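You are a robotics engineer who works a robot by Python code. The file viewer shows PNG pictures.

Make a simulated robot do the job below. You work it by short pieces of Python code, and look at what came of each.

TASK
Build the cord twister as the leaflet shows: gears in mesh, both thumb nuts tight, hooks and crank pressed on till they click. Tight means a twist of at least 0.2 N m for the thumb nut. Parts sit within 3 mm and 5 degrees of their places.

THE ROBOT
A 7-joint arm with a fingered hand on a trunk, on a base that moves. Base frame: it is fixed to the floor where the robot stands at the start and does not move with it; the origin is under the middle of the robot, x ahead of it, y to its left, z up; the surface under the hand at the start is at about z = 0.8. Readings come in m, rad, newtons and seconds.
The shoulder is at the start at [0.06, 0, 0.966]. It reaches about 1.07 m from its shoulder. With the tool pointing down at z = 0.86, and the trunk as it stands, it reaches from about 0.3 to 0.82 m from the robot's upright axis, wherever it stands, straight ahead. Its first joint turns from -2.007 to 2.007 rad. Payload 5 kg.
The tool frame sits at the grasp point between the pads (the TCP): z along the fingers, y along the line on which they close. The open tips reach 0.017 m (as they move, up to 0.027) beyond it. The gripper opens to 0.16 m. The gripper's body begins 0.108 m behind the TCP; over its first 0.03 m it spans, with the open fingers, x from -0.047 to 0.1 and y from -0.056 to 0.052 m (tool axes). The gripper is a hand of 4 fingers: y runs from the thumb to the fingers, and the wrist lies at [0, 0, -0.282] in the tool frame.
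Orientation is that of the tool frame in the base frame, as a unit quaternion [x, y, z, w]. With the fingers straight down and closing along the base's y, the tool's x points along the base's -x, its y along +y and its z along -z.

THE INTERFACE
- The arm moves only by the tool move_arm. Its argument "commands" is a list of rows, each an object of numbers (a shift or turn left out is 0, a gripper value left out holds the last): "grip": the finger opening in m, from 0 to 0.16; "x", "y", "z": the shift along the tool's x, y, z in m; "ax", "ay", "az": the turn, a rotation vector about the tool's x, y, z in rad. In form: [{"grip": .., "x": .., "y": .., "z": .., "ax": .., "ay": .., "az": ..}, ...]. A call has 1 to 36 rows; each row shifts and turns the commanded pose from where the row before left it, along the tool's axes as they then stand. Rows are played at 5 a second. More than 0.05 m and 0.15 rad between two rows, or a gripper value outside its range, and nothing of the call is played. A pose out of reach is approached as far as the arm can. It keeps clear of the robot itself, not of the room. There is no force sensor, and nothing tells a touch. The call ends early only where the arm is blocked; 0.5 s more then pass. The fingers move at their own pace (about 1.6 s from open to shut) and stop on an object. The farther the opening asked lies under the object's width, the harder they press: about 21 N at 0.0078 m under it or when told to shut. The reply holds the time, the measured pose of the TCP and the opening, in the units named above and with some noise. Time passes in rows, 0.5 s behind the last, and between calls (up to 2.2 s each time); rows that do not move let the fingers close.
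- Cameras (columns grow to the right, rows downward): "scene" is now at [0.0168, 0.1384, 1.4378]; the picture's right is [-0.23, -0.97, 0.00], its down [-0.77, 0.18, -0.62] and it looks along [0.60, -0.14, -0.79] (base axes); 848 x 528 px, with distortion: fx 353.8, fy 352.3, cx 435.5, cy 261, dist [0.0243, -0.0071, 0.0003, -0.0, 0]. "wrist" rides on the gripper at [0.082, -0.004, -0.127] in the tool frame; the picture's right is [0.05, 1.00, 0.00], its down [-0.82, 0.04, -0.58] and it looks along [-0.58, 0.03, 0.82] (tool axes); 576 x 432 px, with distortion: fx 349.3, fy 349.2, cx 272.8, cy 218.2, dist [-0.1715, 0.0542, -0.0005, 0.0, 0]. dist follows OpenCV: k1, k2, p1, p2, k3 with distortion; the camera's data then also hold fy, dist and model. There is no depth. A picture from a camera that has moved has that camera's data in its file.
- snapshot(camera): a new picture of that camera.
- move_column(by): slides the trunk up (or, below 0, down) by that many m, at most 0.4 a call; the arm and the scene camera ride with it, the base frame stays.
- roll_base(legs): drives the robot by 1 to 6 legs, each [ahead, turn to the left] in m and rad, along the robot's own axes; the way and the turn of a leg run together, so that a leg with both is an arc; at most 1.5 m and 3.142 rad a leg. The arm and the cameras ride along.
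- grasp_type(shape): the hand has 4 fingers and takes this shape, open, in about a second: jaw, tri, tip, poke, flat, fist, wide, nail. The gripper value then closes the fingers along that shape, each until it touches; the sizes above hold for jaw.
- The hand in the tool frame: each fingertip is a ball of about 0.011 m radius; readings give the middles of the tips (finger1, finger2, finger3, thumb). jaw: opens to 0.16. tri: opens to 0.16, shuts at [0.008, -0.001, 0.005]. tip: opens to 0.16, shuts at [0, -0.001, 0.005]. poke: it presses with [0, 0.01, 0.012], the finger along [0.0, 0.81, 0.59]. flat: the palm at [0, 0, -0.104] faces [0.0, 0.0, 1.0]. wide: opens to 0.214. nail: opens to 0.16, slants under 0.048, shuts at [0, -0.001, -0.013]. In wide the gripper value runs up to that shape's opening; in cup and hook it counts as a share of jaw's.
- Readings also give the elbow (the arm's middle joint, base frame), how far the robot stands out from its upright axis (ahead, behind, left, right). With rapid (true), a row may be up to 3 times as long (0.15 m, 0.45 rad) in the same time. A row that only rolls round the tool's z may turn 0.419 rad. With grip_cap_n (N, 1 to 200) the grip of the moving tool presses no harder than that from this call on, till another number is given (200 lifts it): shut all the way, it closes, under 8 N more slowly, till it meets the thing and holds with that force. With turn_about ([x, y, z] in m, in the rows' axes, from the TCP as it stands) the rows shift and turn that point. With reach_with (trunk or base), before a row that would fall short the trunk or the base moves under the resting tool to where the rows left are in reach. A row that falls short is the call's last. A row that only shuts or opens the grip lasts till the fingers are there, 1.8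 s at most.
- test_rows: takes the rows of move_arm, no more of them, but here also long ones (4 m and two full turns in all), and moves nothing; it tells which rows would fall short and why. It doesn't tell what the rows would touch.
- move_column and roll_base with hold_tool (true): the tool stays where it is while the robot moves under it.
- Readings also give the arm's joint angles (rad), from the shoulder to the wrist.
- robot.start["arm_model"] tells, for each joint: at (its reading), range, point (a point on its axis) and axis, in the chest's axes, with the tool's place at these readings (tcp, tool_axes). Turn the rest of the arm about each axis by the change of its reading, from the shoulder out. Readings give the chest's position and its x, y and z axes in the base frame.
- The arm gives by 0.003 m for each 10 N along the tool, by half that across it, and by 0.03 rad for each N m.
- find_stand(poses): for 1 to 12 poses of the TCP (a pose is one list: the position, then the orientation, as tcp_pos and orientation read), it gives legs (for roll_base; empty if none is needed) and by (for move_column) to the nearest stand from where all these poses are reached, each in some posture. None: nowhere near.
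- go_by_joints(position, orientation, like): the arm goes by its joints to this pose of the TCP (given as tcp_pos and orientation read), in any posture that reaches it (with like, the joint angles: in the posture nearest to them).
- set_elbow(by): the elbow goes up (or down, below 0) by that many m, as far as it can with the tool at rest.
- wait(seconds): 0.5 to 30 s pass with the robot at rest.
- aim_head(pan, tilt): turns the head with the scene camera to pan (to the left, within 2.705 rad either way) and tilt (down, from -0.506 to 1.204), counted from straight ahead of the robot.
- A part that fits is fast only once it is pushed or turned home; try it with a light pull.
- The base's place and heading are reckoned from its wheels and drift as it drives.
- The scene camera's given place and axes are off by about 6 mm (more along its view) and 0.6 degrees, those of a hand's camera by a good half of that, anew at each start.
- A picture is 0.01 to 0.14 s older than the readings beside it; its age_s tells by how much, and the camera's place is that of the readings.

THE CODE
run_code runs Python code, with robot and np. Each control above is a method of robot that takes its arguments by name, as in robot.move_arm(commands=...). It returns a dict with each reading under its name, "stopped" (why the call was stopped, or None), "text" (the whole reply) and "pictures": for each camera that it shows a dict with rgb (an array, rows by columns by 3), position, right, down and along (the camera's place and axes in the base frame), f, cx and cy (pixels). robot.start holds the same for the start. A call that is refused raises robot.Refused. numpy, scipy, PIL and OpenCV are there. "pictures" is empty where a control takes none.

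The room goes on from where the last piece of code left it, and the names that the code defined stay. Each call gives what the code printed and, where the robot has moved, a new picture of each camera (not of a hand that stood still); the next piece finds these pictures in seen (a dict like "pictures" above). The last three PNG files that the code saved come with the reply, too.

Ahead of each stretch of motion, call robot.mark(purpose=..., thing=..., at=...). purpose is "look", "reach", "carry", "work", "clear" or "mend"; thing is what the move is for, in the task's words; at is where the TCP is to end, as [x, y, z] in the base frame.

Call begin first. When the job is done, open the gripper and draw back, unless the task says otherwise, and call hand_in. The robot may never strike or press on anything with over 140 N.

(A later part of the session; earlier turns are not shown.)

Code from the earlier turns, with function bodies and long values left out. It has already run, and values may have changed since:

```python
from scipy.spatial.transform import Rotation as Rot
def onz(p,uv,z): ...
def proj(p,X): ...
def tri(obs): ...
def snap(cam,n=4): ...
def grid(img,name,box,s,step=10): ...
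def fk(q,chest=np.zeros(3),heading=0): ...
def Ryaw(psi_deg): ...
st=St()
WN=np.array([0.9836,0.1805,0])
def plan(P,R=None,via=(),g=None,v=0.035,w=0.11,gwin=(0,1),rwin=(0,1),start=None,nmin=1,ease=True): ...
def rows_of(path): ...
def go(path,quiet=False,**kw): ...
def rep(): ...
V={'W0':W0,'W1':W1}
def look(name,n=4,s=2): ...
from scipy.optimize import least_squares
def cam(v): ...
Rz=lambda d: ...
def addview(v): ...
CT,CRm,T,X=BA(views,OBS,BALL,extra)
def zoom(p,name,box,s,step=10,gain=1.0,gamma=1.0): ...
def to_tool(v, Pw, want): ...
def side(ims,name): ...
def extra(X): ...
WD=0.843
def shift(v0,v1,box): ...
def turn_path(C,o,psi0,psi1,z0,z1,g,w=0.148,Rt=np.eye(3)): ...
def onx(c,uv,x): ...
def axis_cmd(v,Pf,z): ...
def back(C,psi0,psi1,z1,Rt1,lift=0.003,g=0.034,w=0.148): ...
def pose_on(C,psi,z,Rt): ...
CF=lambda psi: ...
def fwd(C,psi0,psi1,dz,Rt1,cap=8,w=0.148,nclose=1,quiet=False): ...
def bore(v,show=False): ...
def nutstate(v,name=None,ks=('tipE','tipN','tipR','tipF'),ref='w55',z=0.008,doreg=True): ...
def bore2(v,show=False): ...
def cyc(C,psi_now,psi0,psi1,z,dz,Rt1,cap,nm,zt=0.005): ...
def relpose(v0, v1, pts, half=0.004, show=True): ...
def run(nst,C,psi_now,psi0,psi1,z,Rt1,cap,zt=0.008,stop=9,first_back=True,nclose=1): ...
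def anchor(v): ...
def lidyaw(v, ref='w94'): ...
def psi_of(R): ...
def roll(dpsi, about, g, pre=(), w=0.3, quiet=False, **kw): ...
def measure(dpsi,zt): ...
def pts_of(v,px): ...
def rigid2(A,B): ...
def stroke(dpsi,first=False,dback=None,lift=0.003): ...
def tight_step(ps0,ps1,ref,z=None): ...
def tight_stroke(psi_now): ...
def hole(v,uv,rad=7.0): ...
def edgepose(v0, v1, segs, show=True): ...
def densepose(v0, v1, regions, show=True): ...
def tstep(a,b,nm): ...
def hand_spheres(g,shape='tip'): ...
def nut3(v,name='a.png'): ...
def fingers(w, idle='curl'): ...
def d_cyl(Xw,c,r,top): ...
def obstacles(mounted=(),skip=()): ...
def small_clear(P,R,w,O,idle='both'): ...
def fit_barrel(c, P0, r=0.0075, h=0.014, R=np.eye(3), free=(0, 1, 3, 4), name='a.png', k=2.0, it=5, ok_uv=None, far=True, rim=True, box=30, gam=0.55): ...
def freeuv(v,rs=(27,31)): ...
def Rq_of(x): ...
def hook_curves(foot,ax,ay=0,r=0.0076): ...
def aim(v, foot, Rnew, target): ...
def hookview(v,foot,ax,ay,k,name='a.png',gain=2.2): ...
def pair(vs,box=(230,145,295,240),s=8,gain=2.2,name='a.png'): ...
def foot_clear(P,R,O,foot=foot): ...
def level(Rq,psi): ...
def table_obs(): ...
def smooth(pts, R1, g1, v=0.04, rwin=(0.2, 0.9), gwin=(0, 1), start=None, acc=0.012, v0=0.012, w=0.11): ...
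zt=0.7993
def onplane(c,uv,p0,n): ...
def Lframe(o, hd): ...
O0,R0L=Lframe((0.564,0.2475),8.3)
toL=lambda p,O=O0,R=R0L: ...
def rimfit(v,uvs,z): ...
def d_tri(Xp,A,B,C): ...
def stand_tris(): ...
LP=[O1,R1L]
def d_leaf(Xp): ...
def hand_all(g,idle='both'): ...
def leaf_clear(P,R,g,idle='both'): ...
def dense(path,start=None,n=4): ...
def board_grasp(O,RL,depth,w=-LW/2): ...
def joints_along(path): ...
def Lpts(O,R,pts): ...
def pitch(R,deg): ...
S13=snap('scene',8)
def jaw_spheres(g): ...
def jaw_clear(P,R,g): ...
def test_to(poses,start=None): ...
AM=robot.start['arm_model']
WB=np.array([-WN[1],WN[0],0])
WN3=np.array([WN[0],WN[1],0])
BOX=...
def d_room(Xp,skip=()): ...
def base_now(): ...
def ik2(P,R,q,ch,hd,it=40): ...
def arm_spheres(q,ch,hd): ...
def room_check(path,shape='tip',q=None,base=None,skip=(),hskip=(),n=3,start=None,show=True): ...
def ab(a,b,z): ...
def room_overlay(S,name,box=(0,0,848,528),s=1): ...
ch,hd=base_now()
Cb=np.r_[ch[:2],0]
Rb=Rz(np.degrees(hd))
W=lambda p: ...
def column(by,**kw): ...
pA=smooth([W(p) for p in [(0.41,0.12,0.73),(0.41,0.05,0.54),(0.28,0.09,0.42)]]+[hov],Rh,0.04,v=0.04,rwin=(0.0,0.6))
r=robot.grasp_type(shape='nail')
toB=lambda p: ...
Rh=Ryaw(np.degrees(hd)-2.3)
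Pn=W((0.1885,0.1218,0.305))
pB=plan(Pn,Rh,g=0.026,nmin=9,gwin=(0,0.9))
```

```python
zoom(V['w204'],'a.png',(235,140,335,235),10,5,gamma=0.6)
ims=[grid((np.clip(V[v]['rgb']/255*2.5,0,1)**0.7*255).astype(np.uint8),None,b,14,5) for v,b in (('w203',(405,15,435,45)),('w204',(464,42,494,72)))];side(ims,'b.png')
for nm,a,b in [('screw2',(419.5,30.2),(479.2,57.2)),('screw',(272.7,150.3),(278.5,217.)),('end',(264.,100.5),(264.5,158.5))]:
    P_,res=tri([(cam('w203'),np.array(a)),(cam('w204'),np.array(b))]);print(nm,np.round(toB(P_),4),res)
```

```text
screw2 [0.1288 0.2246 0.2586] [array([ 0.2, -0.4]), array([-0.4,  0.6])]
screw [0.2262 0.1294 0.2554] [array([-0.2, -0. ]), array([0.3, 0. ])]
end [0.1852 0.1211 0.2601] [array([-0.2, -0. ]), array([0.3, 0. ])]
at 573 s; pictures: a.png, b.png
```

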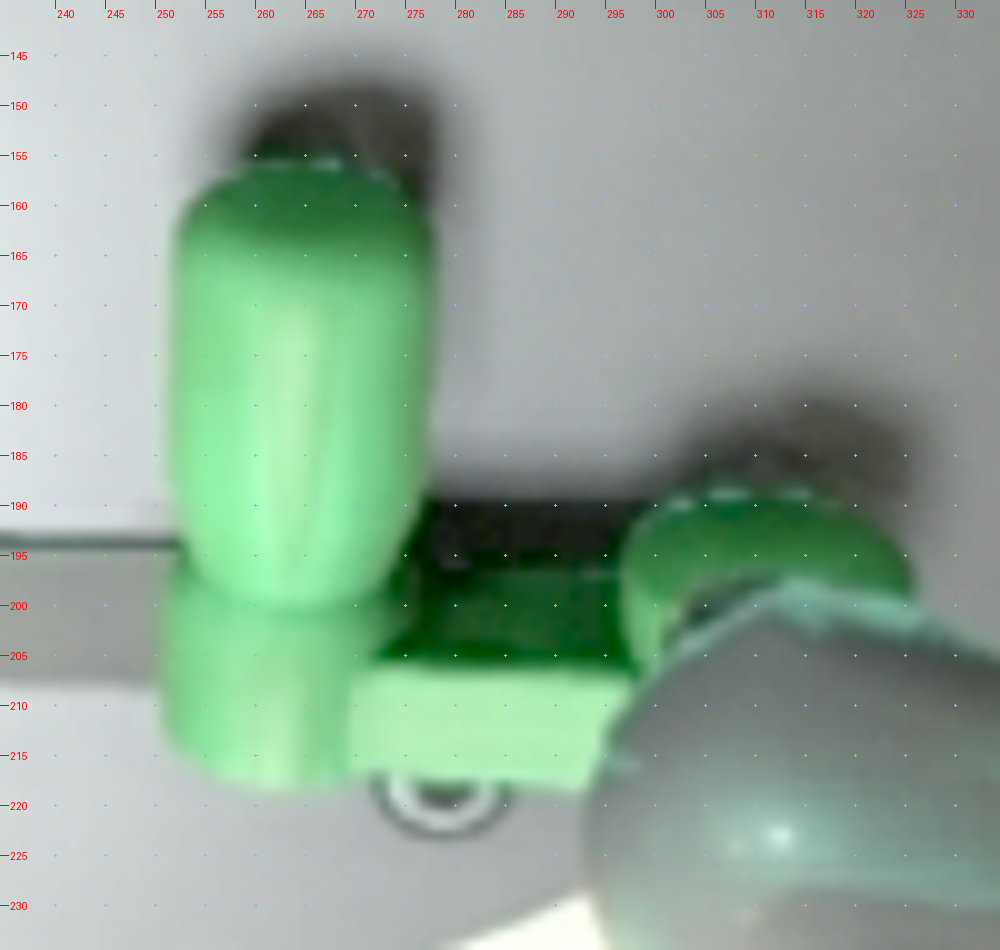

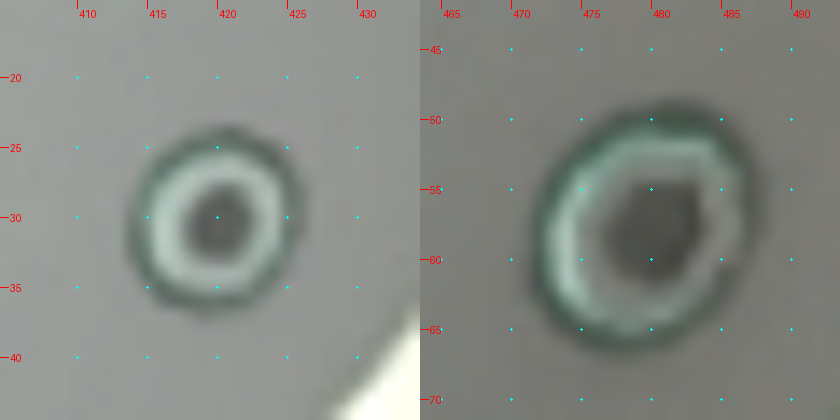

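```python
c=cam('w204');e1=onz(c,np.array([264.8,161.]),0.2655);e2=onz(c,np.array([262.7,196.]),0.266);print(toB(e1),toB(e2),np.degrees(np.arctan2(*(toB(e1)-toB(e2))[[1,0]])))
hubtop=onz(c,np.array([311.,197.]),0.267);print('hub top face',toB(hubtop))
ax=(e1-e2)/np.linalg.norm(e1-e2);pin=e1-ax*0.008;print('pinch',toB(pin),(hubtop-pin)@ax)
zs=[z for z in (0.2635,0.264,0.2645,0.265,0.2655,0.266)]
Pg=to_tool('w204',pin,[0,-0.0015,0.0]);print(Pg)
for z in zs: print(z,robot.test_rows(commands=rows_of([(np.r_[Pg[:2],z],Rh,0.026)]))['text'][:90].replace('\n',' | '))
```

```text
[0.1841 0.1212 0.2655] [0.2049 0.1201 0.266 ] 176.749951557052
hub top face [0.2046 0.1464 0.267 ]
pinch [0.192  0.1208 0.2657] -0.011123416840083375
[ 0.0276 -0.3053  0.2667]
0.2635 every row is in reach | fingertips at the last pose, as now bent (base frame): [[0.154, -0.2
0.264 every row is in reach | fingertips at the last pose, as now bent (base frame): [[0.154, -0.2
0.2645 every row is in reach | fingertips at the last pose, as now bent (base frame): [[0.154, -0.2
0.265 every row is in reach | fingertips at the last pose, as now bent (base frame): [[0.154, -0.2
0.2655 every row is in reach | fingertips at the last pose, as now bent (base frame): [[0.154, -0.2
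0.266 every row is in reach | fingertips at the last pose, as now bent (base frame): [[0.154, -0.2
at 573 s; pictures: scene, wrist
```

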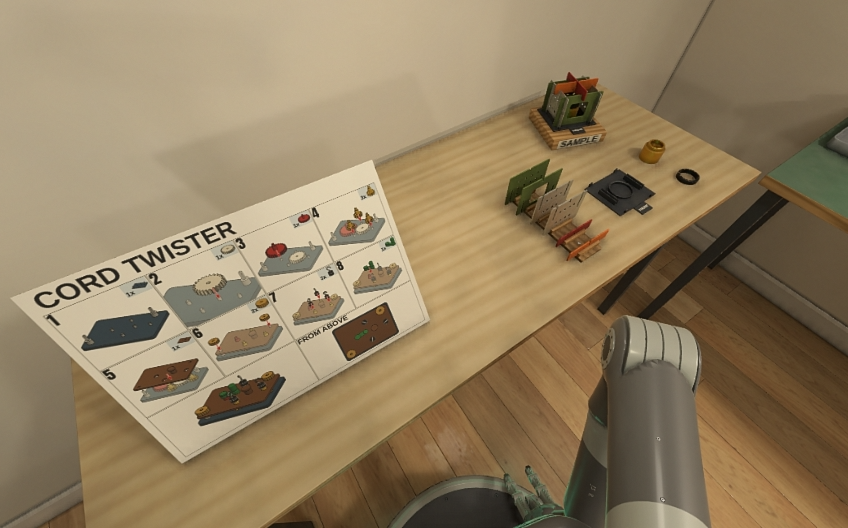

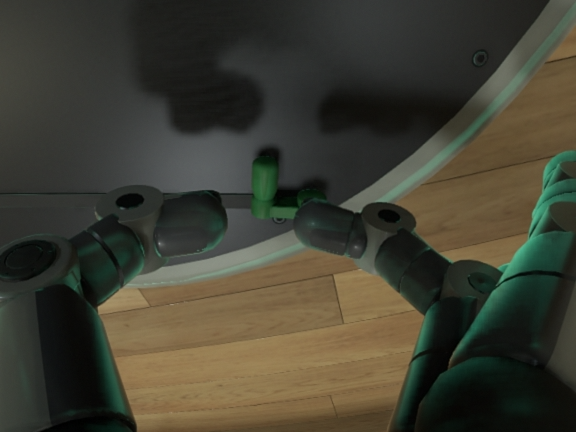

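```python
pin=e1-ax*0.007;Pg=to_tool('w204',pin,[0,-0.0015,0.0]);Pg[2]=0.2645
go(plan(Pg,Rh,via=[(Pg[0],Pg[1],0.29)],nmin=6,v=0.01))
look('w205',8,2);addview('w205');print(st.r['fingertips'],st.r['opening'],st.r['text'][:100]);zoom(V['w205'],'a.png',(190,150,350,270),7,10,gamma=0.6)
```

```text
t 574.5 cmd [ 0.0277 -0.3044  0.2645] err mm [-0.3  1.1 -0.5] rot err [ 0.0061  0.0052 -0.0008] open 0.0266 q [-0.918, 1.606, -0.082, 2.189, 0.059, -0.759, -0.304] chest [-0.0717, -0.0984, 0.9329]
[[0.0305, 0.1249, -0.015], [-0.0002, 0.0234, -0.0128], [-0.0302, 0.1247, -0.0153], [0.0001, -0.0258, -0.0137]] 0.0266 t: 574.5
tcp_pos: [0.0274, -0.3033, 0.264]
orientation: [0.76, 0.65, 0.0, -0.004]
opening: 0.0266
sh
at 575 s; pictures: scene, wrist, w205.png, a.png
```

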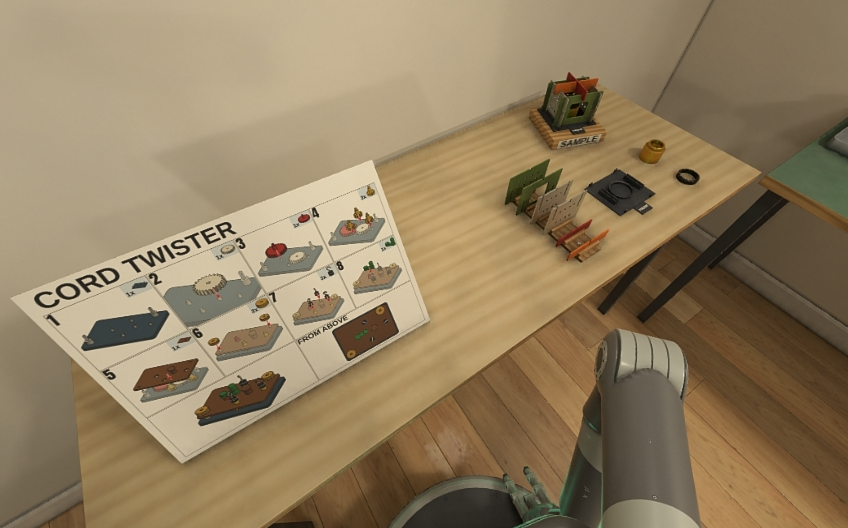

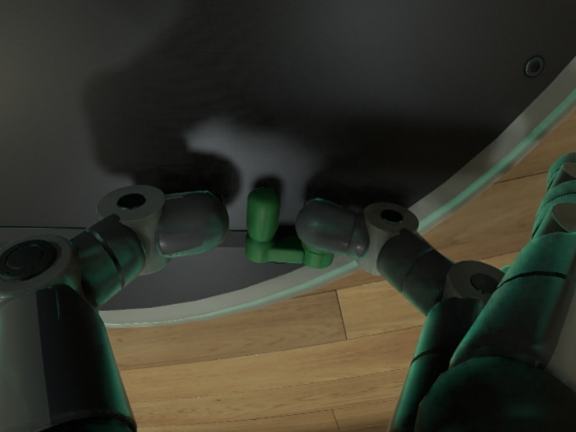

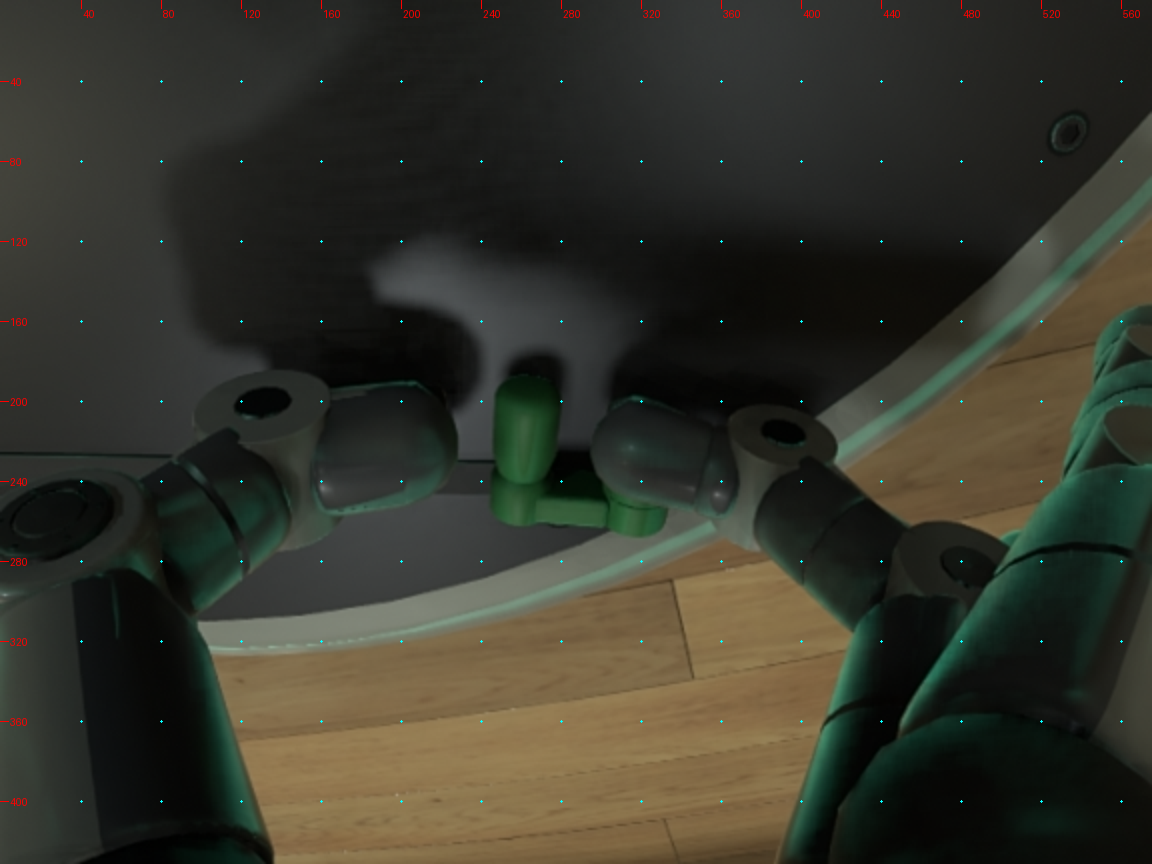

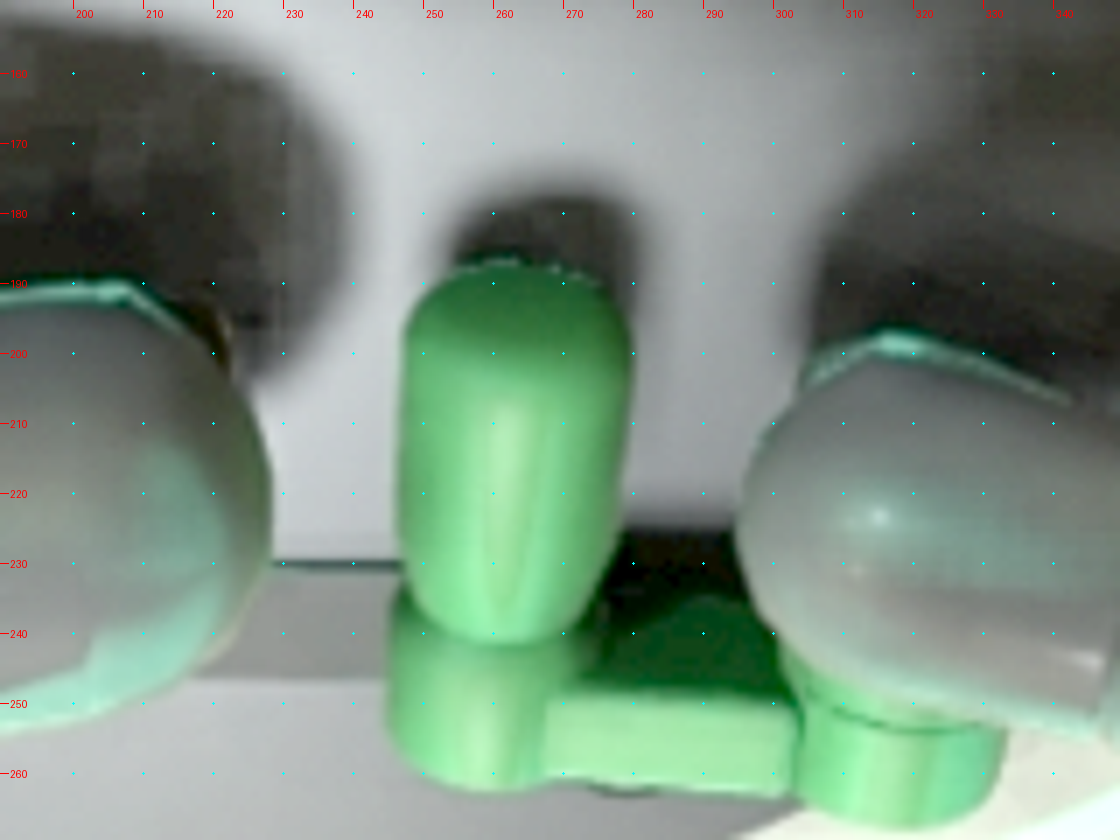

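```python
go([(st.P,st.R,0.0)],grip_cap_n=5);look('w206',6,0);addview('w206');print(st.r['fingertips'],st.r['opening'])
go([(st.P+[0,0,z],st.R,0.0) for z in (0.003,0.007,0.012)]);look('w207',6,0);addview('w207');print(st.r['fingertips'],st.r['opening'])
pair(['w206','w207'],box=(205,160,345,280),s=5,gain=2.5)
```

```text
t 576.2 cmd [ 0.0277 -0.3044  0.2645] err mm [-0.1  1.  -0.3] rot err [ 0.0059  0.0024 -0.0008] open 0.0059 q [-0.918, 1.604, -0.082, 2.19, 0.059, -0.759, -0.304] chest [-0.0717, -0.0984, 0.9329]
[[0.03, 0.1154, -0.0065], [-0.0001, 0.0123, -0.0121], [-0.0296, 0.1147, -0.0067], [0.0001, -0.0178, -0.0138]] 0.0059
t 577.3 cmd [ 0.0277 -0.3044  0.2765] err mm [-0.3  1.8 -0.4] rot err [ 0.0059  0.0024 -0.0008] open 0.0058 q [-0.918, 1.574, -0.084, 2.224, 0.059, -0.764, -0.304] chest [-0.0717, -0.0985, 0.9329]
[[0.03, 0.1, 0.0022], [-0.0001, 0.0123, -0.0121], [-0.0294, 0.0998, 0.0013], [0.0001, -0.0178, -0.0138]] 0.0058
at 577 s; pictures: scene, wrist, a.png
```

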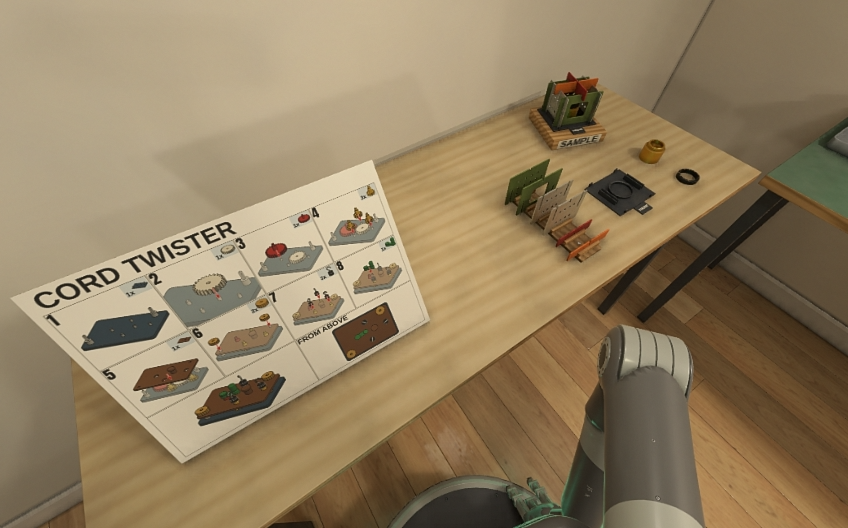

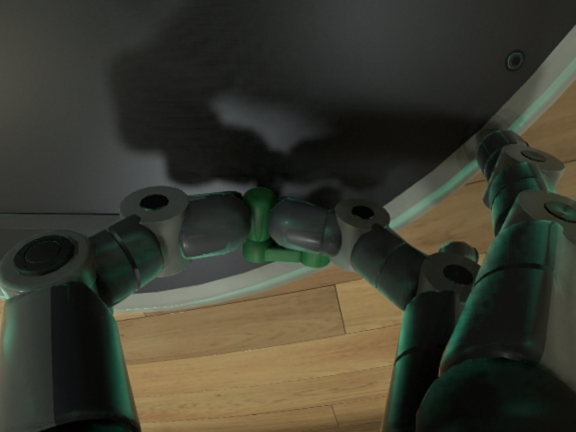

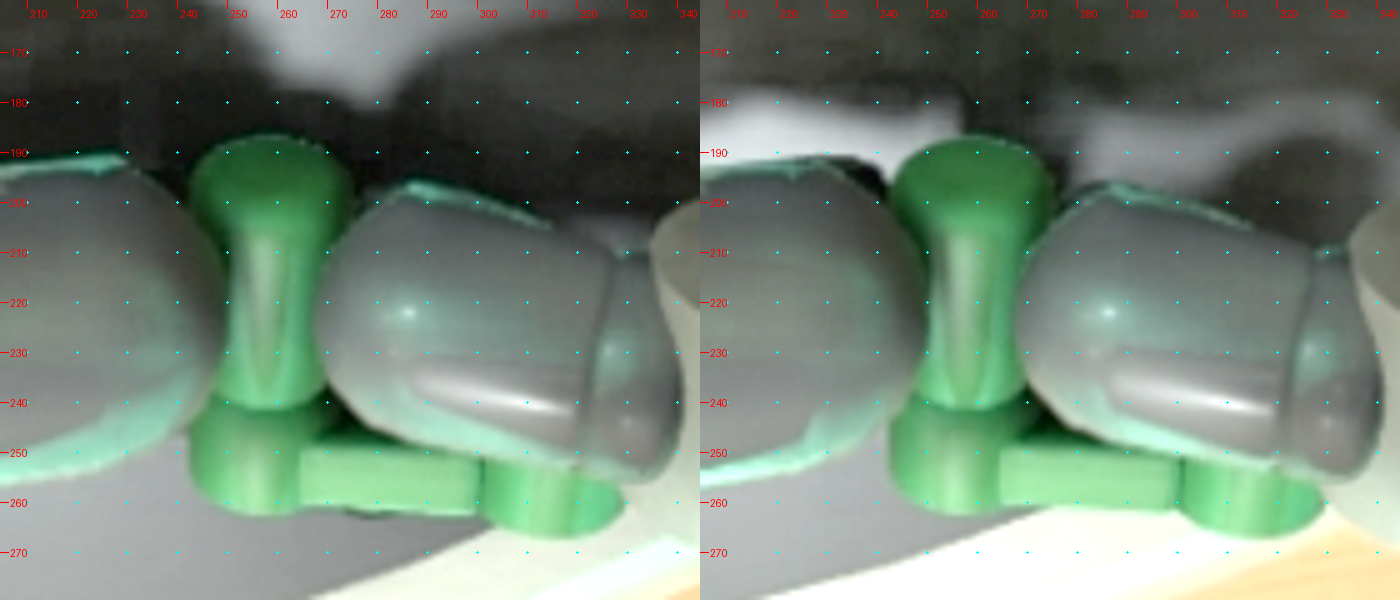

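```python
RG=np.array(AM['range'])
def Rhor(head,pitch_down=0):
    h,p=np.radians(head),np.radians(pitch_down);z=np.array([np.cos(h)*np.cos(p),np.sin(h)*np.cos(p),-np.sin(p)]);x=np.array([np.cos(h)*np.sin(p),np.sin(h)*np.sin(p),np.cos(p)]);return np.c_[x,np.cross(z,x),z]
def sols(P,R,ch,hd,n=150,seed=0):
    rng=np.random.default_rng(seed);out=[]
    for i in range(n):
        q=ik2(P,R,rng.uniform(RG[:,0],RG[:,1]),ch,hd,it=80);p,r_,pts,_=fk(q,ch,hd);q=(q+np.pi)%(2*np.pi)-np.pi
        if np.linalg.norm(p-P)<1e-4 and (q>RG[:,0]+0.1).all() and (q<RG[:,1]-0.1).all(): out.append(np.r_[q,pts[3]])
    return np.array(out)
ch2=np.array([-0.187,-0.262,1.05]);hd2=np.radians(-35)
Ps=ab(0.31,-0.45,zt+0.027);print(Ps)
So=sols(Ps,Rhor(-35),ch2,hd2);So=So[np.argsort(-So[:,9])];print(np.round(So[:14],2))
ch,hd=base_now()
for dpsi in (150,-150):
    pts=[W((0.21,0.12,0.34)),W((0.36,0.08,0.47)),W((0.46,0.02,0.68)),W((0.47,0,0.90))]
    pA=smooth(pts,Ryaw(np.degrees(hd)+dpsi),0.0,v=0.04,rwin=(0.25,1.0),w=0.13);print(dpsi,len(pA),end=' ');room_check(pA,'tip')
```

```text
[ 0.3861 -0.3867  0.8263]
[[-0.89  1.02 -0.03  2.34  1.59 -2.09  2.47  0.2  -0.2   1.22]
 [-1.19  1.07 -0.29  2.34 -2.7   1.79 -1.78  0.17 -0.11  1.2 ]
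 [-0.49  1.07  0.31  2.34  1.66 -2.5   2.5   0.22 -0.33  1.2 ]
 [-1.73  1.36 -0.73  2.34 -2.29  1.14 -1.25  0.05  0.04  1.1 ]
 [ 0.48  1.89  1.    2.34  1.44  2.68  2.17  0.06 -0.6   0.91]
 [ 0.51  1.94  1.01  2.34  0.47 -2.61  1.19  0.05 -0.6   0.89]
 [ 0.54  1.99  1.02  2.34  0.35 -2.53  1.07  0.03 -0.6   0.87]
 [ 0.67  2.18  1.05  2.34  0.01 -2.25  0.7  -0.02 -0.58  0.81]
 [ 0.98  2.54  0.99  2.34  1.59  1.77  2.23 -0.11 -0.5   0.72]
 [ 0.98  2.54  0.99  2.34  1.59  1.77  2.23 -0.11 -0.5   0.72]]
150 37 {'arm-table': (86, 0), 'arm-kit': (127, 1)} 
 q end [ 1.43  0.46  1.71  2.03 -0.9   1.45 -4.13] min [-0.92  0.46 -0.25  2.03 -1.31 -0.77 -4.13] max [ 1.43  1.57  1.71  2.42  0.06  1.45 -0.3 ] elbow [-0.24 -0.2   1.28]
-150 36 {'arm-table': (86, 0), 'arm-kit': (127, 1)} 
 q end [ 0.02  0.    0.02  2.03 -0.37  1.31  0.68] min [-0.92  0.   -0.22  2.03 -0.59 -0.77 -0.36] max [0.08 1.57 0.18 2.42 0.06 1.31 0.68] elbow [-0.08 -0.2   1.32]
at 577 s; pictures: none, as the robot has not moved
```

```python
pts=[W((0.20,0.12,0.33)),W((0.35,0.08,0.46)),W((0.46,0.02,0.68)),W((0.47,0,0.92))]
pUpC=smooth(pts,Ryaw(np.degrees(hd)-170),0.0,v=0.04,rwin=(0.2,1.0),w=0.14,v0=0.008,acc=0.008);print(len(pUpC));_,qU=room_check(pUpC,'tip')
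print(robot.test_rows(commands=rows_of(pUpC[:36]))['text'][:200])
for hd2d in (-35,-15):
    ch2=np.array([-0.187,-0.262,ch[2]]);hd2=np.radians(hd2d);R2=Rz(hd2d)
    P2=np.r_[ch2[:2],0]+R2@np.array([0.47,0,0.92]);Rs2=Ryaw(hd2d-170)
    for b_ in (-0.45,-0.32):
        Ps=ab(0.31,b_,zt+0.027)
        pS=smooth([Ps+[-0.03,0,0.10],Ps+[0,0,0.03]],Rhor(-35),0.0,start=(P2,Rs2,0.0),v=0.03,rwin=(0,0.85))
        print(hd2d,b_,len(pS),end=' ');room_check(pS+plan(Ps,start=pS[-1]),'tip',q=qU,base=(ch2,hd2),start=(P2,Rs2,0.0))
```

```text
37
{'arm-table': (86, 0), 'arm-kit': (126, 2)} 
 q end [-0.11 -0.02 -0.11  1.99 -0.39  1.38  1.01] min [-0.92 -0.02 -0.21  1.99 -0.49 -0.78 -0.34] max [0.01 1.57 0.11 2.42 0.07 1.38 1.01] elbow [-0.08 -0.19  1.32]
every row is in reach
fingertips at the last pose, as now bent (base frame): [[-0.223, -0.602, 0.913], [-0.138, -0.566, 0.927], [-0.228, -0.542, 0.913], [-0.108, -0.564, 0.929]]
-35 -0.45 23 {'hand-table': (9, 23), 'hand-kit': (70, 22), 'arm-table': (92, 23), 'arm-desk': (99, 23), 'hand-leaf': (111, 23)} 
 q end [ 1.   -1.68  1.89  2.5   0.68 -0.47  3.01] min [-0.18 -1.68 -0.11  2.   -0.48 -0.5   1.02] max [ 1.01 -0.02  1.89  2.64  0.68  1.37  3.01] elbow [-0.08  0.08  0.88]
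-35 -0.32 23 {'hand-table': (9, 23), 'hand-leaf': (62, 23), 'arm-desk': (74, 23), 'arm-table': (92, 23)} 
 q end [ 0.63 -1.78  1.83  2.41  0.23  0.09  3.2 ] min [-0.19 -1.78 -0.11  2.   -0.42  0.01  1.02] max [ 0.64 -0.02  1.83  2.63  0.23  1.37  3.2 ] elbow [-0.23  0.07  0.84]
-15 -0.45 24 {'hand-table': (9, 24), 'hand-kit': (70, 23), 'arm-desk': (80, 24), 'arm-table': (92, 24), 'hand-leaf': (111, 24)} 
 q end [ 1.35 -1.79  1.88  2.53  0.48 -0.5   3.29] min [-0.12 -1.79 -0.11  1.99 -1.08 -0.64  1.01] max [ 1.39 -0.02  1.88  2.63  0.48  1.37  3.29] elbow [-0.08  0.1   0.84]
-15 -0.32 24 {'hand-table': (9, 24), 'arm-desk': (58, 24), 'hand-leaf': (62, 24), 'arm-table': (92, 24), 'hand-kit': (108, 2)} 
 q end [ 0.98 -1.77  1.85  2.46 -0.44  0.03  3.9 ] min [-0.16 -1.77 -0.11  2.   -1.03 -0.06  1.02] max [ 0.99 -0.02  1.85  2.59 -0.37  1.37  3.9 ] elbow [-0.21  0.09  0.85]
at 577 s; pictures: scene, wrist
```

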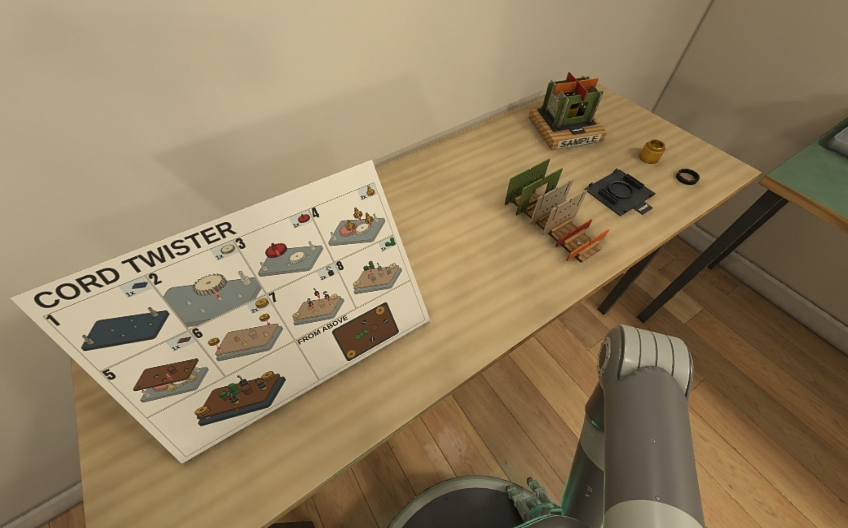

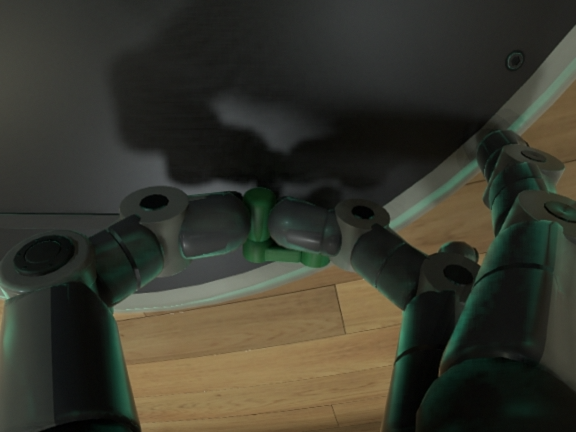

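```python
hd2d=10.4;ch2=ab(-0.41,-0.23,ch[2]);hd2=np.radians(hd2d);R2=Rz(hd2d)
for psr in (-170,-120):
    pUpC=smooth([W((0.20,0.12,0.33)),W((0.35,0.08,0.46)),W((0.45,0.02,0.70)),W((0.45,0,0.93))],Ryaw(np.degrees(hd)+psr),0.0,v=0.04,rwin=(0.2,1.0),w=0.14,v0=0.008,acc=0.008);_,qU=room_check(pUpC,'tip',show=False)
    P2=np.r_[ch2[:2],0]+R2@np.array([0.45,0,0.93]);Rs2=Ryaw(hd2d+psr)
    for b_ in (-0.45,-0.32):
        Ps=ab(0.31,b_,zt+0.027)
        pS=smooth([ab(0.22,b_*0.5-0.12,0.95),Ps+[0,0,0.03]],Rhor(-35),0.0,start=(P2,Rs2,0.0),v=0.03,rwin=(0.1,0.9))
        print(psr,np.round(qU,2),b_,len(pS),end=' ');room_check(pS+plan(Ps,start=pS[-1]),'tip',q=qU,base=(ch2,hd2),start=(P2,Rs2,0.0))
So=sols(ab(0.31,-0.45,zt+0.027),Rhor(-35),ch2,hd2,n=250);So=So[np.argsort(-So[:,9])];print(np.round(So[:14],2))
```

```text
-170 [-0.08 -0.07 -0.07  2.03 -0.41  1.41  1.  ] -0.45 27 {'hand-table': (9, 27), 'hand-kit': (70, 26), 'arm-table': (92, 27), 'hand-leaf': (111, 27)} 
 q end [-0.02  0.77 -0.07  2.04 -2.8   1.55  4.05] min [-0.07 -0.07 -0.1   1.91 -2.8   0.5   0.95] max [ 0.04  0.77  0.06  2.27 -0.4   1.55  4.05] elbow [-0.01 -0.23  1.18]
-170 [-0.08 -0.07 -0.07  2.03 -0.41  1.41  1.  ] -0.32 27 {'hand-table': (9, 27), 'hand-leaf': (62, 27), 'arm-table': (92, 27)} 
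 q end [-0.22  0.78  0.01  2.   -2.59  1.67  3.89] min [-0.23 -0.09 -0.08  1.92 -2.59  0.64  0.97] max [-0.04  0.78  0.16  2.25 -0.41  1.67  3.89] elbow [-0.03 -0.17  1.18]
-120 [ 0.22 -0.08  0.21  2.03 -0.38  1.41  0.11] -0.45 34 {'hand-table': (9, 34), 'hand-kit': (70, 33), 'arm-table': (92, 34), 'hand-leaf': (111, 34)} 
 q end [ 2.22 -1.42  1.93  2.04  1.06 -0.57  2.34] min [ 0.22 -1.42  0.14  1.92 -0.47 -0.62  0.07] max [2.22 0.   1.93 2.36 1.06 1.44 2.34] elbow [-0.1   0.04  0.98]
-120 [ 0.22 -0.08  0.21  2.03 -0.38  1.41  0.11] -0.32 34 {'hand-table': (9, 34), 'hand-leaf': (62, 34), 'arm-desk': (66, 34), 'arm-table': (92, 34)} 
 q end [ 1.86 -1.82  1.68  2.    0.46  0.07  2.92] min [ 0.22 -1.82  0.18  1.93 -0.77 -0.35  0.09] max [ 1.87 -0.    1.68  2.36  0.46  1.44  2.92] elbow [-0.22  0.08  0.83]
[[ 0.05  0.76  0.01  2.04  1.25 -1.59  1.8  -0.01 -0.25  1.18]
 [ 0.08  0.77  0.05  2.04  1.25 -1.61  1.8  -0.01 -0.26  1.18]
 [-0.09  0.77 -0.15  2.04 -2.76  1.5  -2.17 -0.01 -0.22  1.18]
 [-0.13  0.78 -0.19  2.04  1.26 -1.48  1.85 -0.02 -0.21  1.18]
 [-0.13  0.78 -0.19  2.04  1.26 -1.48  1.85 -0.02 -0.21  1.18]
 [-0.15  0.78 -0.22  2.04  1.26 -1.46  1.86 -0.02 -0.2   1.18]
 [-0.16  0.78 -0.22  2.04  1.26 -1.46  1.86 -0.02 -0.2   1.18]
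 [-0.2   0.79 -0.27  2.04 -2.7   1.43 -2.09 -0.02 -0.19  1.18]
 [ 0.29  0.79  0.29  2.04  1.23 -1.74  1.74 -0.   -0.31  1.18]
 [ 0.3   0.79  0.29  2.04  1.23 -1.74  1.74 -0.   -0.31  1.18]
 [-0.23  0.79 -0.31  2.04 -2.69  1.41 -2.07 -0.02 -0.18  1.18]
 [ 0.4   0.82  0.41  2.04  1.21 -1.81  1.71  0.   -0.34  1.17]
 [ 0.45  0.84  0.47  2.04  1.21 -1.84  1.69  0.   -0.36  1.17]
 [ 0.47  0.84  0.49  2.04  1.2  -1.85  1.69  0.   -0.36  1.16]]
at 577 s; pictures: none, as the robot has not moved
```

```python
go(plan(st.P+[0,0,0.06],v=0.015,nmin=5),quiet=True)
ch,hd=base_now();tgt=ab(-0.41,-0.23,0);d=tgt[:2]-ch[:2];h1_=np.arctan2(d[1],d[0]);L=float(np.linalg.norm(d))
legs=[[0,float(h1_-hd)],[L,0],[0,float(np.radians(10.4)-h1_)]];print(np.round(legs,3))
def drive_check(legs,shape='tip'):
    ch,hd=base_now();q=np.array(st.r['joint angles']);best={}
    for dl,dh in legs:
        for i in range(12):
            hd+=dh/24;ch=ch+dl/12*np.array([np.cos(hd),np.sin(hd),0]);hd+=dh/24
            A,_=arm_spheres(q,ch,hd);P,R,_,_=fk(q,ch,hd);H=hand_all(0.02);H=np.c_[H[:,:3]@R.T+P,H[:,3]]
            B=np.array([[ch[0],ch[1],0.2,0.345]])
            for nm,S in (('arm',A),('hand',H),('base',B)):
                for k,d in d_room(S[:,:3],('floor',) if nm=='base' else ()).items(): best[nm+'-'+k]=min(best.get(nm+'-'+k,9),(d-S[:,3]).min())
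    print({k:int(v*1e3) for k,v in best.items() if v<0.2});return min(best.values())
assert drive_check(legs)>0.01
def drive(legs,**kw):
    r=robot.roll_base(legs=legs,**kw);st.r=r
    if r['stopped']: print('STOPPED',r['text'])
    st.P=np.array(r['tcp_pos']);st.R=Rot.from_quat(r['orientation']).as_matrix();print('base',r['robot x, y, heading'],'tcp',r['tcp_pos'],r['t'])
robot.mark(purpose='mend',thing='crank',at=[float(x) for x in ab(0.31,-0.45,zt+0.027)])
drive(legs);st.r=robot.aim_head(pan=-0.25,tilt=0.85)
look('w208',6,2);addview('w208');anchor('w208');S16=snap('scene',8);room_overlay(S16,'a.png',(100,60,800,528),2)
```

```text
[[ 0.    -0.848]
 [ 0.353  0.   ]
 [ 0.     2.715]]
{'arm-table': 142, 'arm-desk': 155, 'arm-kit': 146, 'base-legFL': 113, 'base-desk': 13}
base [-0.3653, -0.296, 0.205] tcp [-0.1997, -0.1364, 0.3363] 589.6
re-anchored by [0.1 0.3 0.5] rot [ 0.0012  0.0033 -0.0008]
at 592 s; pictures: scene, wrist, w208.png, a.png
```

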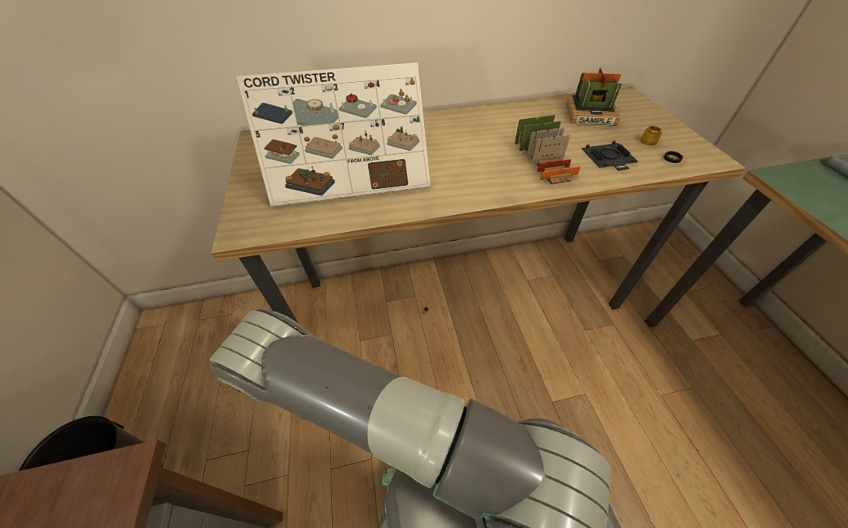

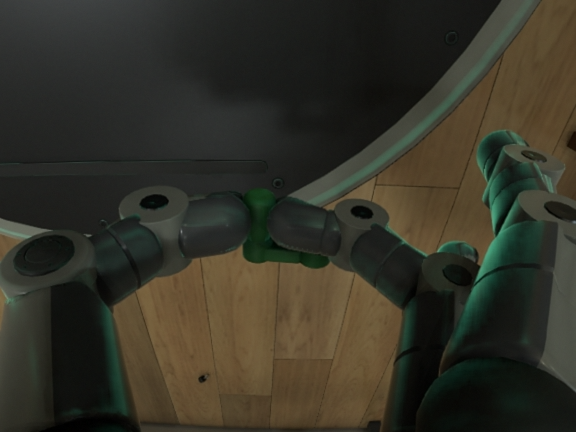

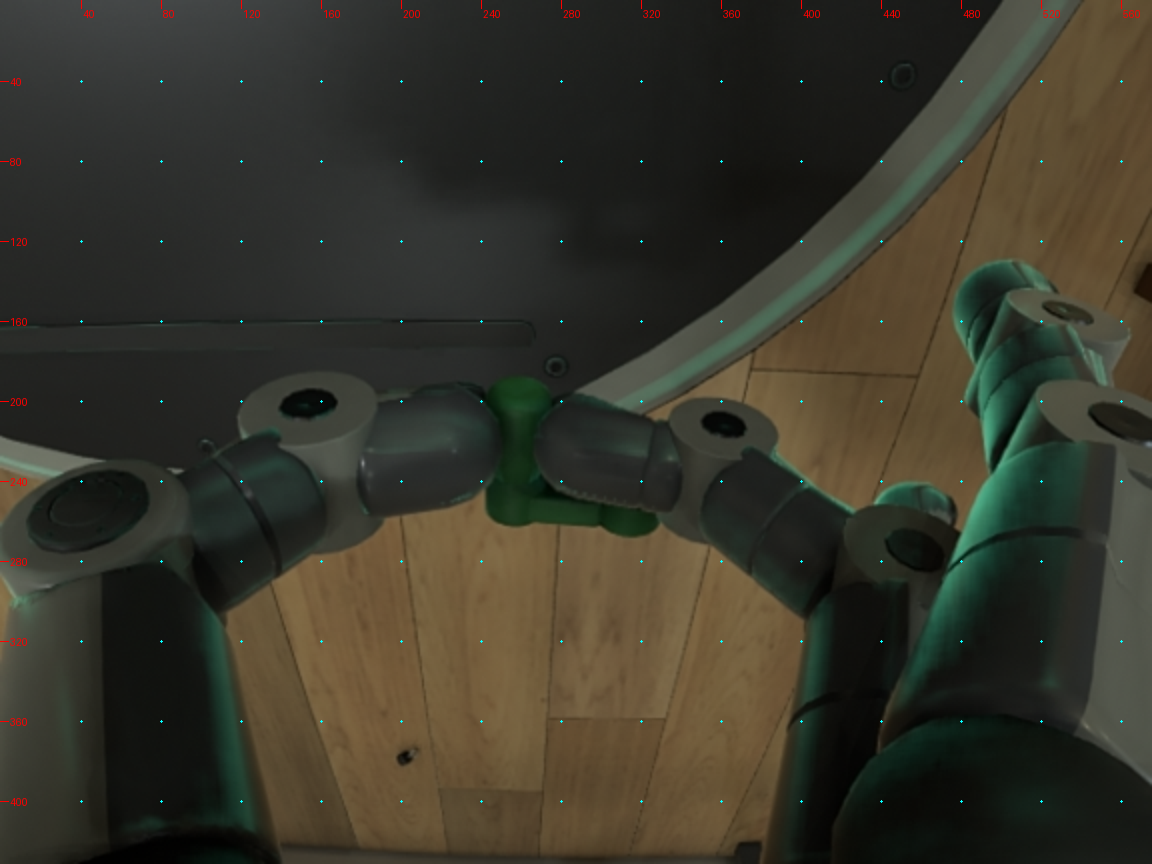

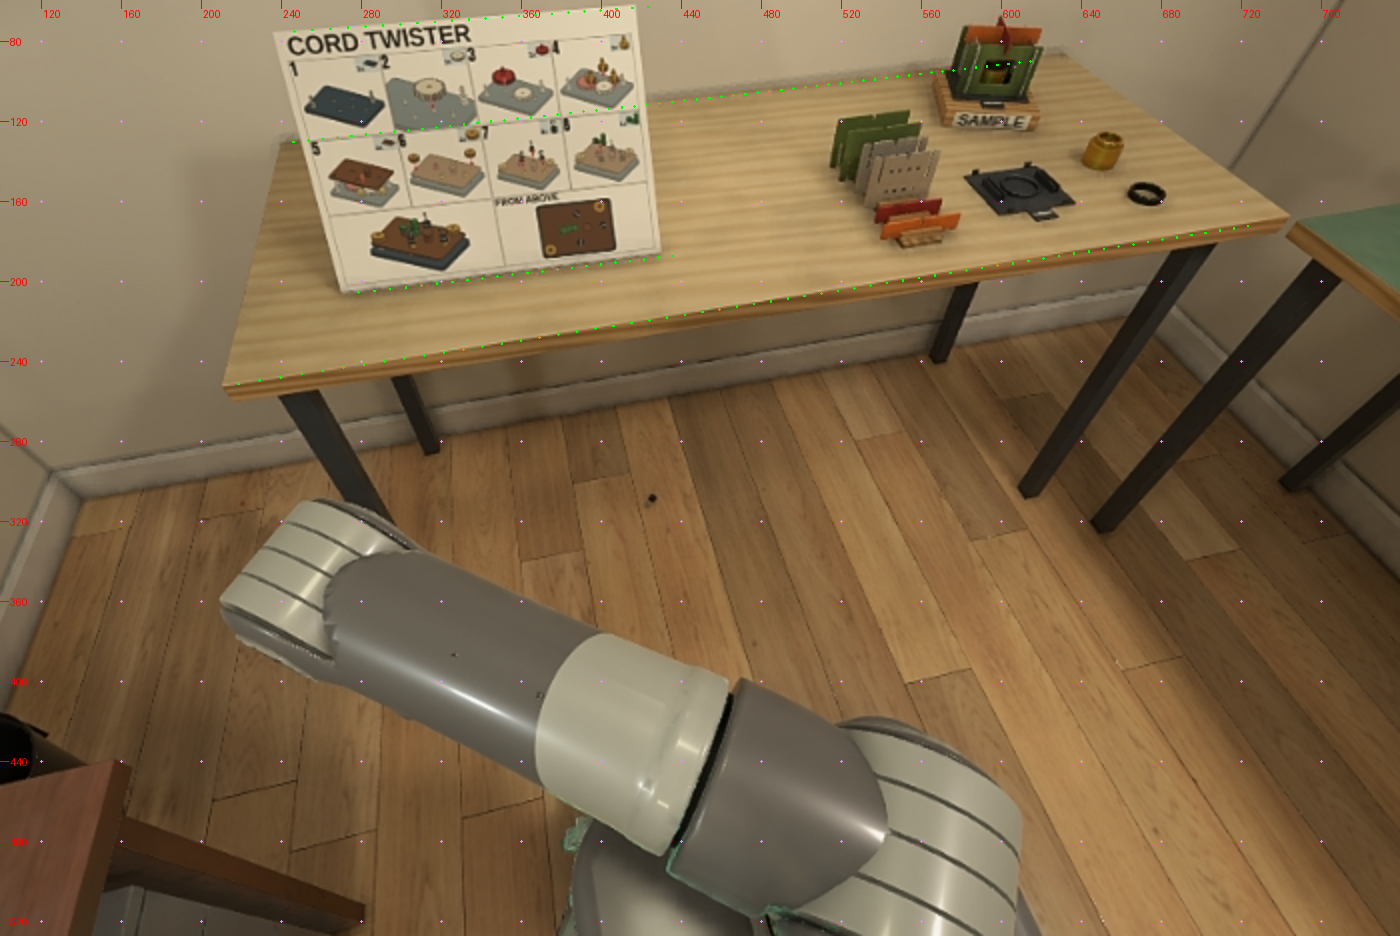

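```python
Xtrue={k:v.copy() for k,v in X.items()};O0t,R0t=O0.copy(),R0L.copy();WN0,WD0=np.array(WN,float).copy(),WD
WN30=WN3.copy();WB0=WB.copy();G=[np.eye(3),np.zeros(3)]
def tw(p): return np.array(p)@G[0].T+G[1]
def set_world(dth,t):
    global O0,R0L,WN,WD
    G[0]=Rz(np.degrees(dth));G[1]=np.r_[t[:2],0]
    for k in Xtrue: X[k]=tw(Xtrue[k])
    O0,R0L=tw(O0t),G[0]@R0t;LP[:]=[O0,R0L];WN=G[0]@WN30;WD=WD0+WN@G[1]
def ab(a,b,z): return tw(a*WN30+b*WB0+np.array([0,0,z]))
def toab(p): q=(np.array(p)-G[1])@G[0];return np.stack([q@WN30,q@WB0,q[...,2]],-1)
def d_room(Xp,skip=()):
    Y=toab(Xp);D={}
    for k,b in BOX.items():
        if k in skip: continue
        b=np.array(b);D[k]=np.linalg.norm(np.maximum(np.maximum(b[:,0]-Y,Y-b[:,1]),0),axis=1)
    if 'leaf' not in skip: D['leaf']=d_leaf(Xp)
    return D
print(WN0.shape)
KP=np.vstack([Lpts(O0t,R0t,[(-0.036,0.002,0.269),(-0.036,-0.4205,0.269),(-0.194,0,0.004),(-0.194,-0.42,0.004)]),[[0.2182,0.3198,zt]]])
def fit_world(S,uvs,idx=None):
    Kp=KP if idx is None else KP[idx];c0=np.array(S['position'])*[1,1,0]
    def f(x): return np.r_[(proj(S,(Kp-c0)@Rz(np.degrees(x[0])).T+c0+[x[1],x[2],0])-np.array(uvs)).ravel(),x[1:]/0.02]
    so=least_squares(f,np.zeros(3));x=so.x;t=c0-Rz(np.degrees(x[0]))@c0+[x[1],x[2],0];print('turn deg',np.degrees(x[0]),'shift at robot',x[1:],'res',np.round(so.fun[:-2],1));return x[0],t
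print('check at the start place:');fit_world(S13,[(323,214),(361.5,333),(324,410.5)],[0,2,4])
dth,t=fit_world(S16,[(236.5,76),(417,62.5),(270.5,206),(430,186),(210.5,253)]);set_world(dth,t)
hk,res=tri([(S16,np.array([425.3,308.7])),(cam('w208'),np.array([201.8,378.]))]);print(hk,res,onz(cam('w208'),np.array([201.8,378.]),0.0075),onz(S16,np.array([425.3,308.7]),0.0075),toab(hk))
zoom(V['w208'],'a.png',(185,362,220,392),20,5);zoom(S16,'b.png',(412,297,438,321),25,5)
print('legs',toab(onz(S16,np.array([[315.,286],[613,307],[568,239]]),0)),'table bottom edge',toab(onplane(S16,np.array([214.,259.]),ab(0.272,0,0),WN)))
```

```text
(3,)
check at the start place:
turn deg 0.15894602946014166 shift at robot [ 0.0031 -0.0017] res [-0.8 -1.1  1.5  1.4 -0.4 -0.4]
turn deg 0.5881213810558945 shift at robot [0.0023 0.0109] res [ 0.4  0.1 -1.5  0.6  1.   0.8 -1.2  1.4  1.1 -0.7]
[ 0.5697 -0.1544 -0.0069] [array([ 0.2, -0. ]), array([0.3, 0. ])] [ 0.5436 -0.155   0.0075] [ 0.5601 -0.1537  0.0075] [ 0.5264 -0.2745 -0.0069]
legs [[ 0.7847  0.2309  0.    ]
 [ 0.3222 -1.1387  0.    ]
 [ 0.7881 -1.1504  0.    ]] table bottom edge [0.272  0.2796 0.7771]
at 592 s; pictures: a.png, b.png
```

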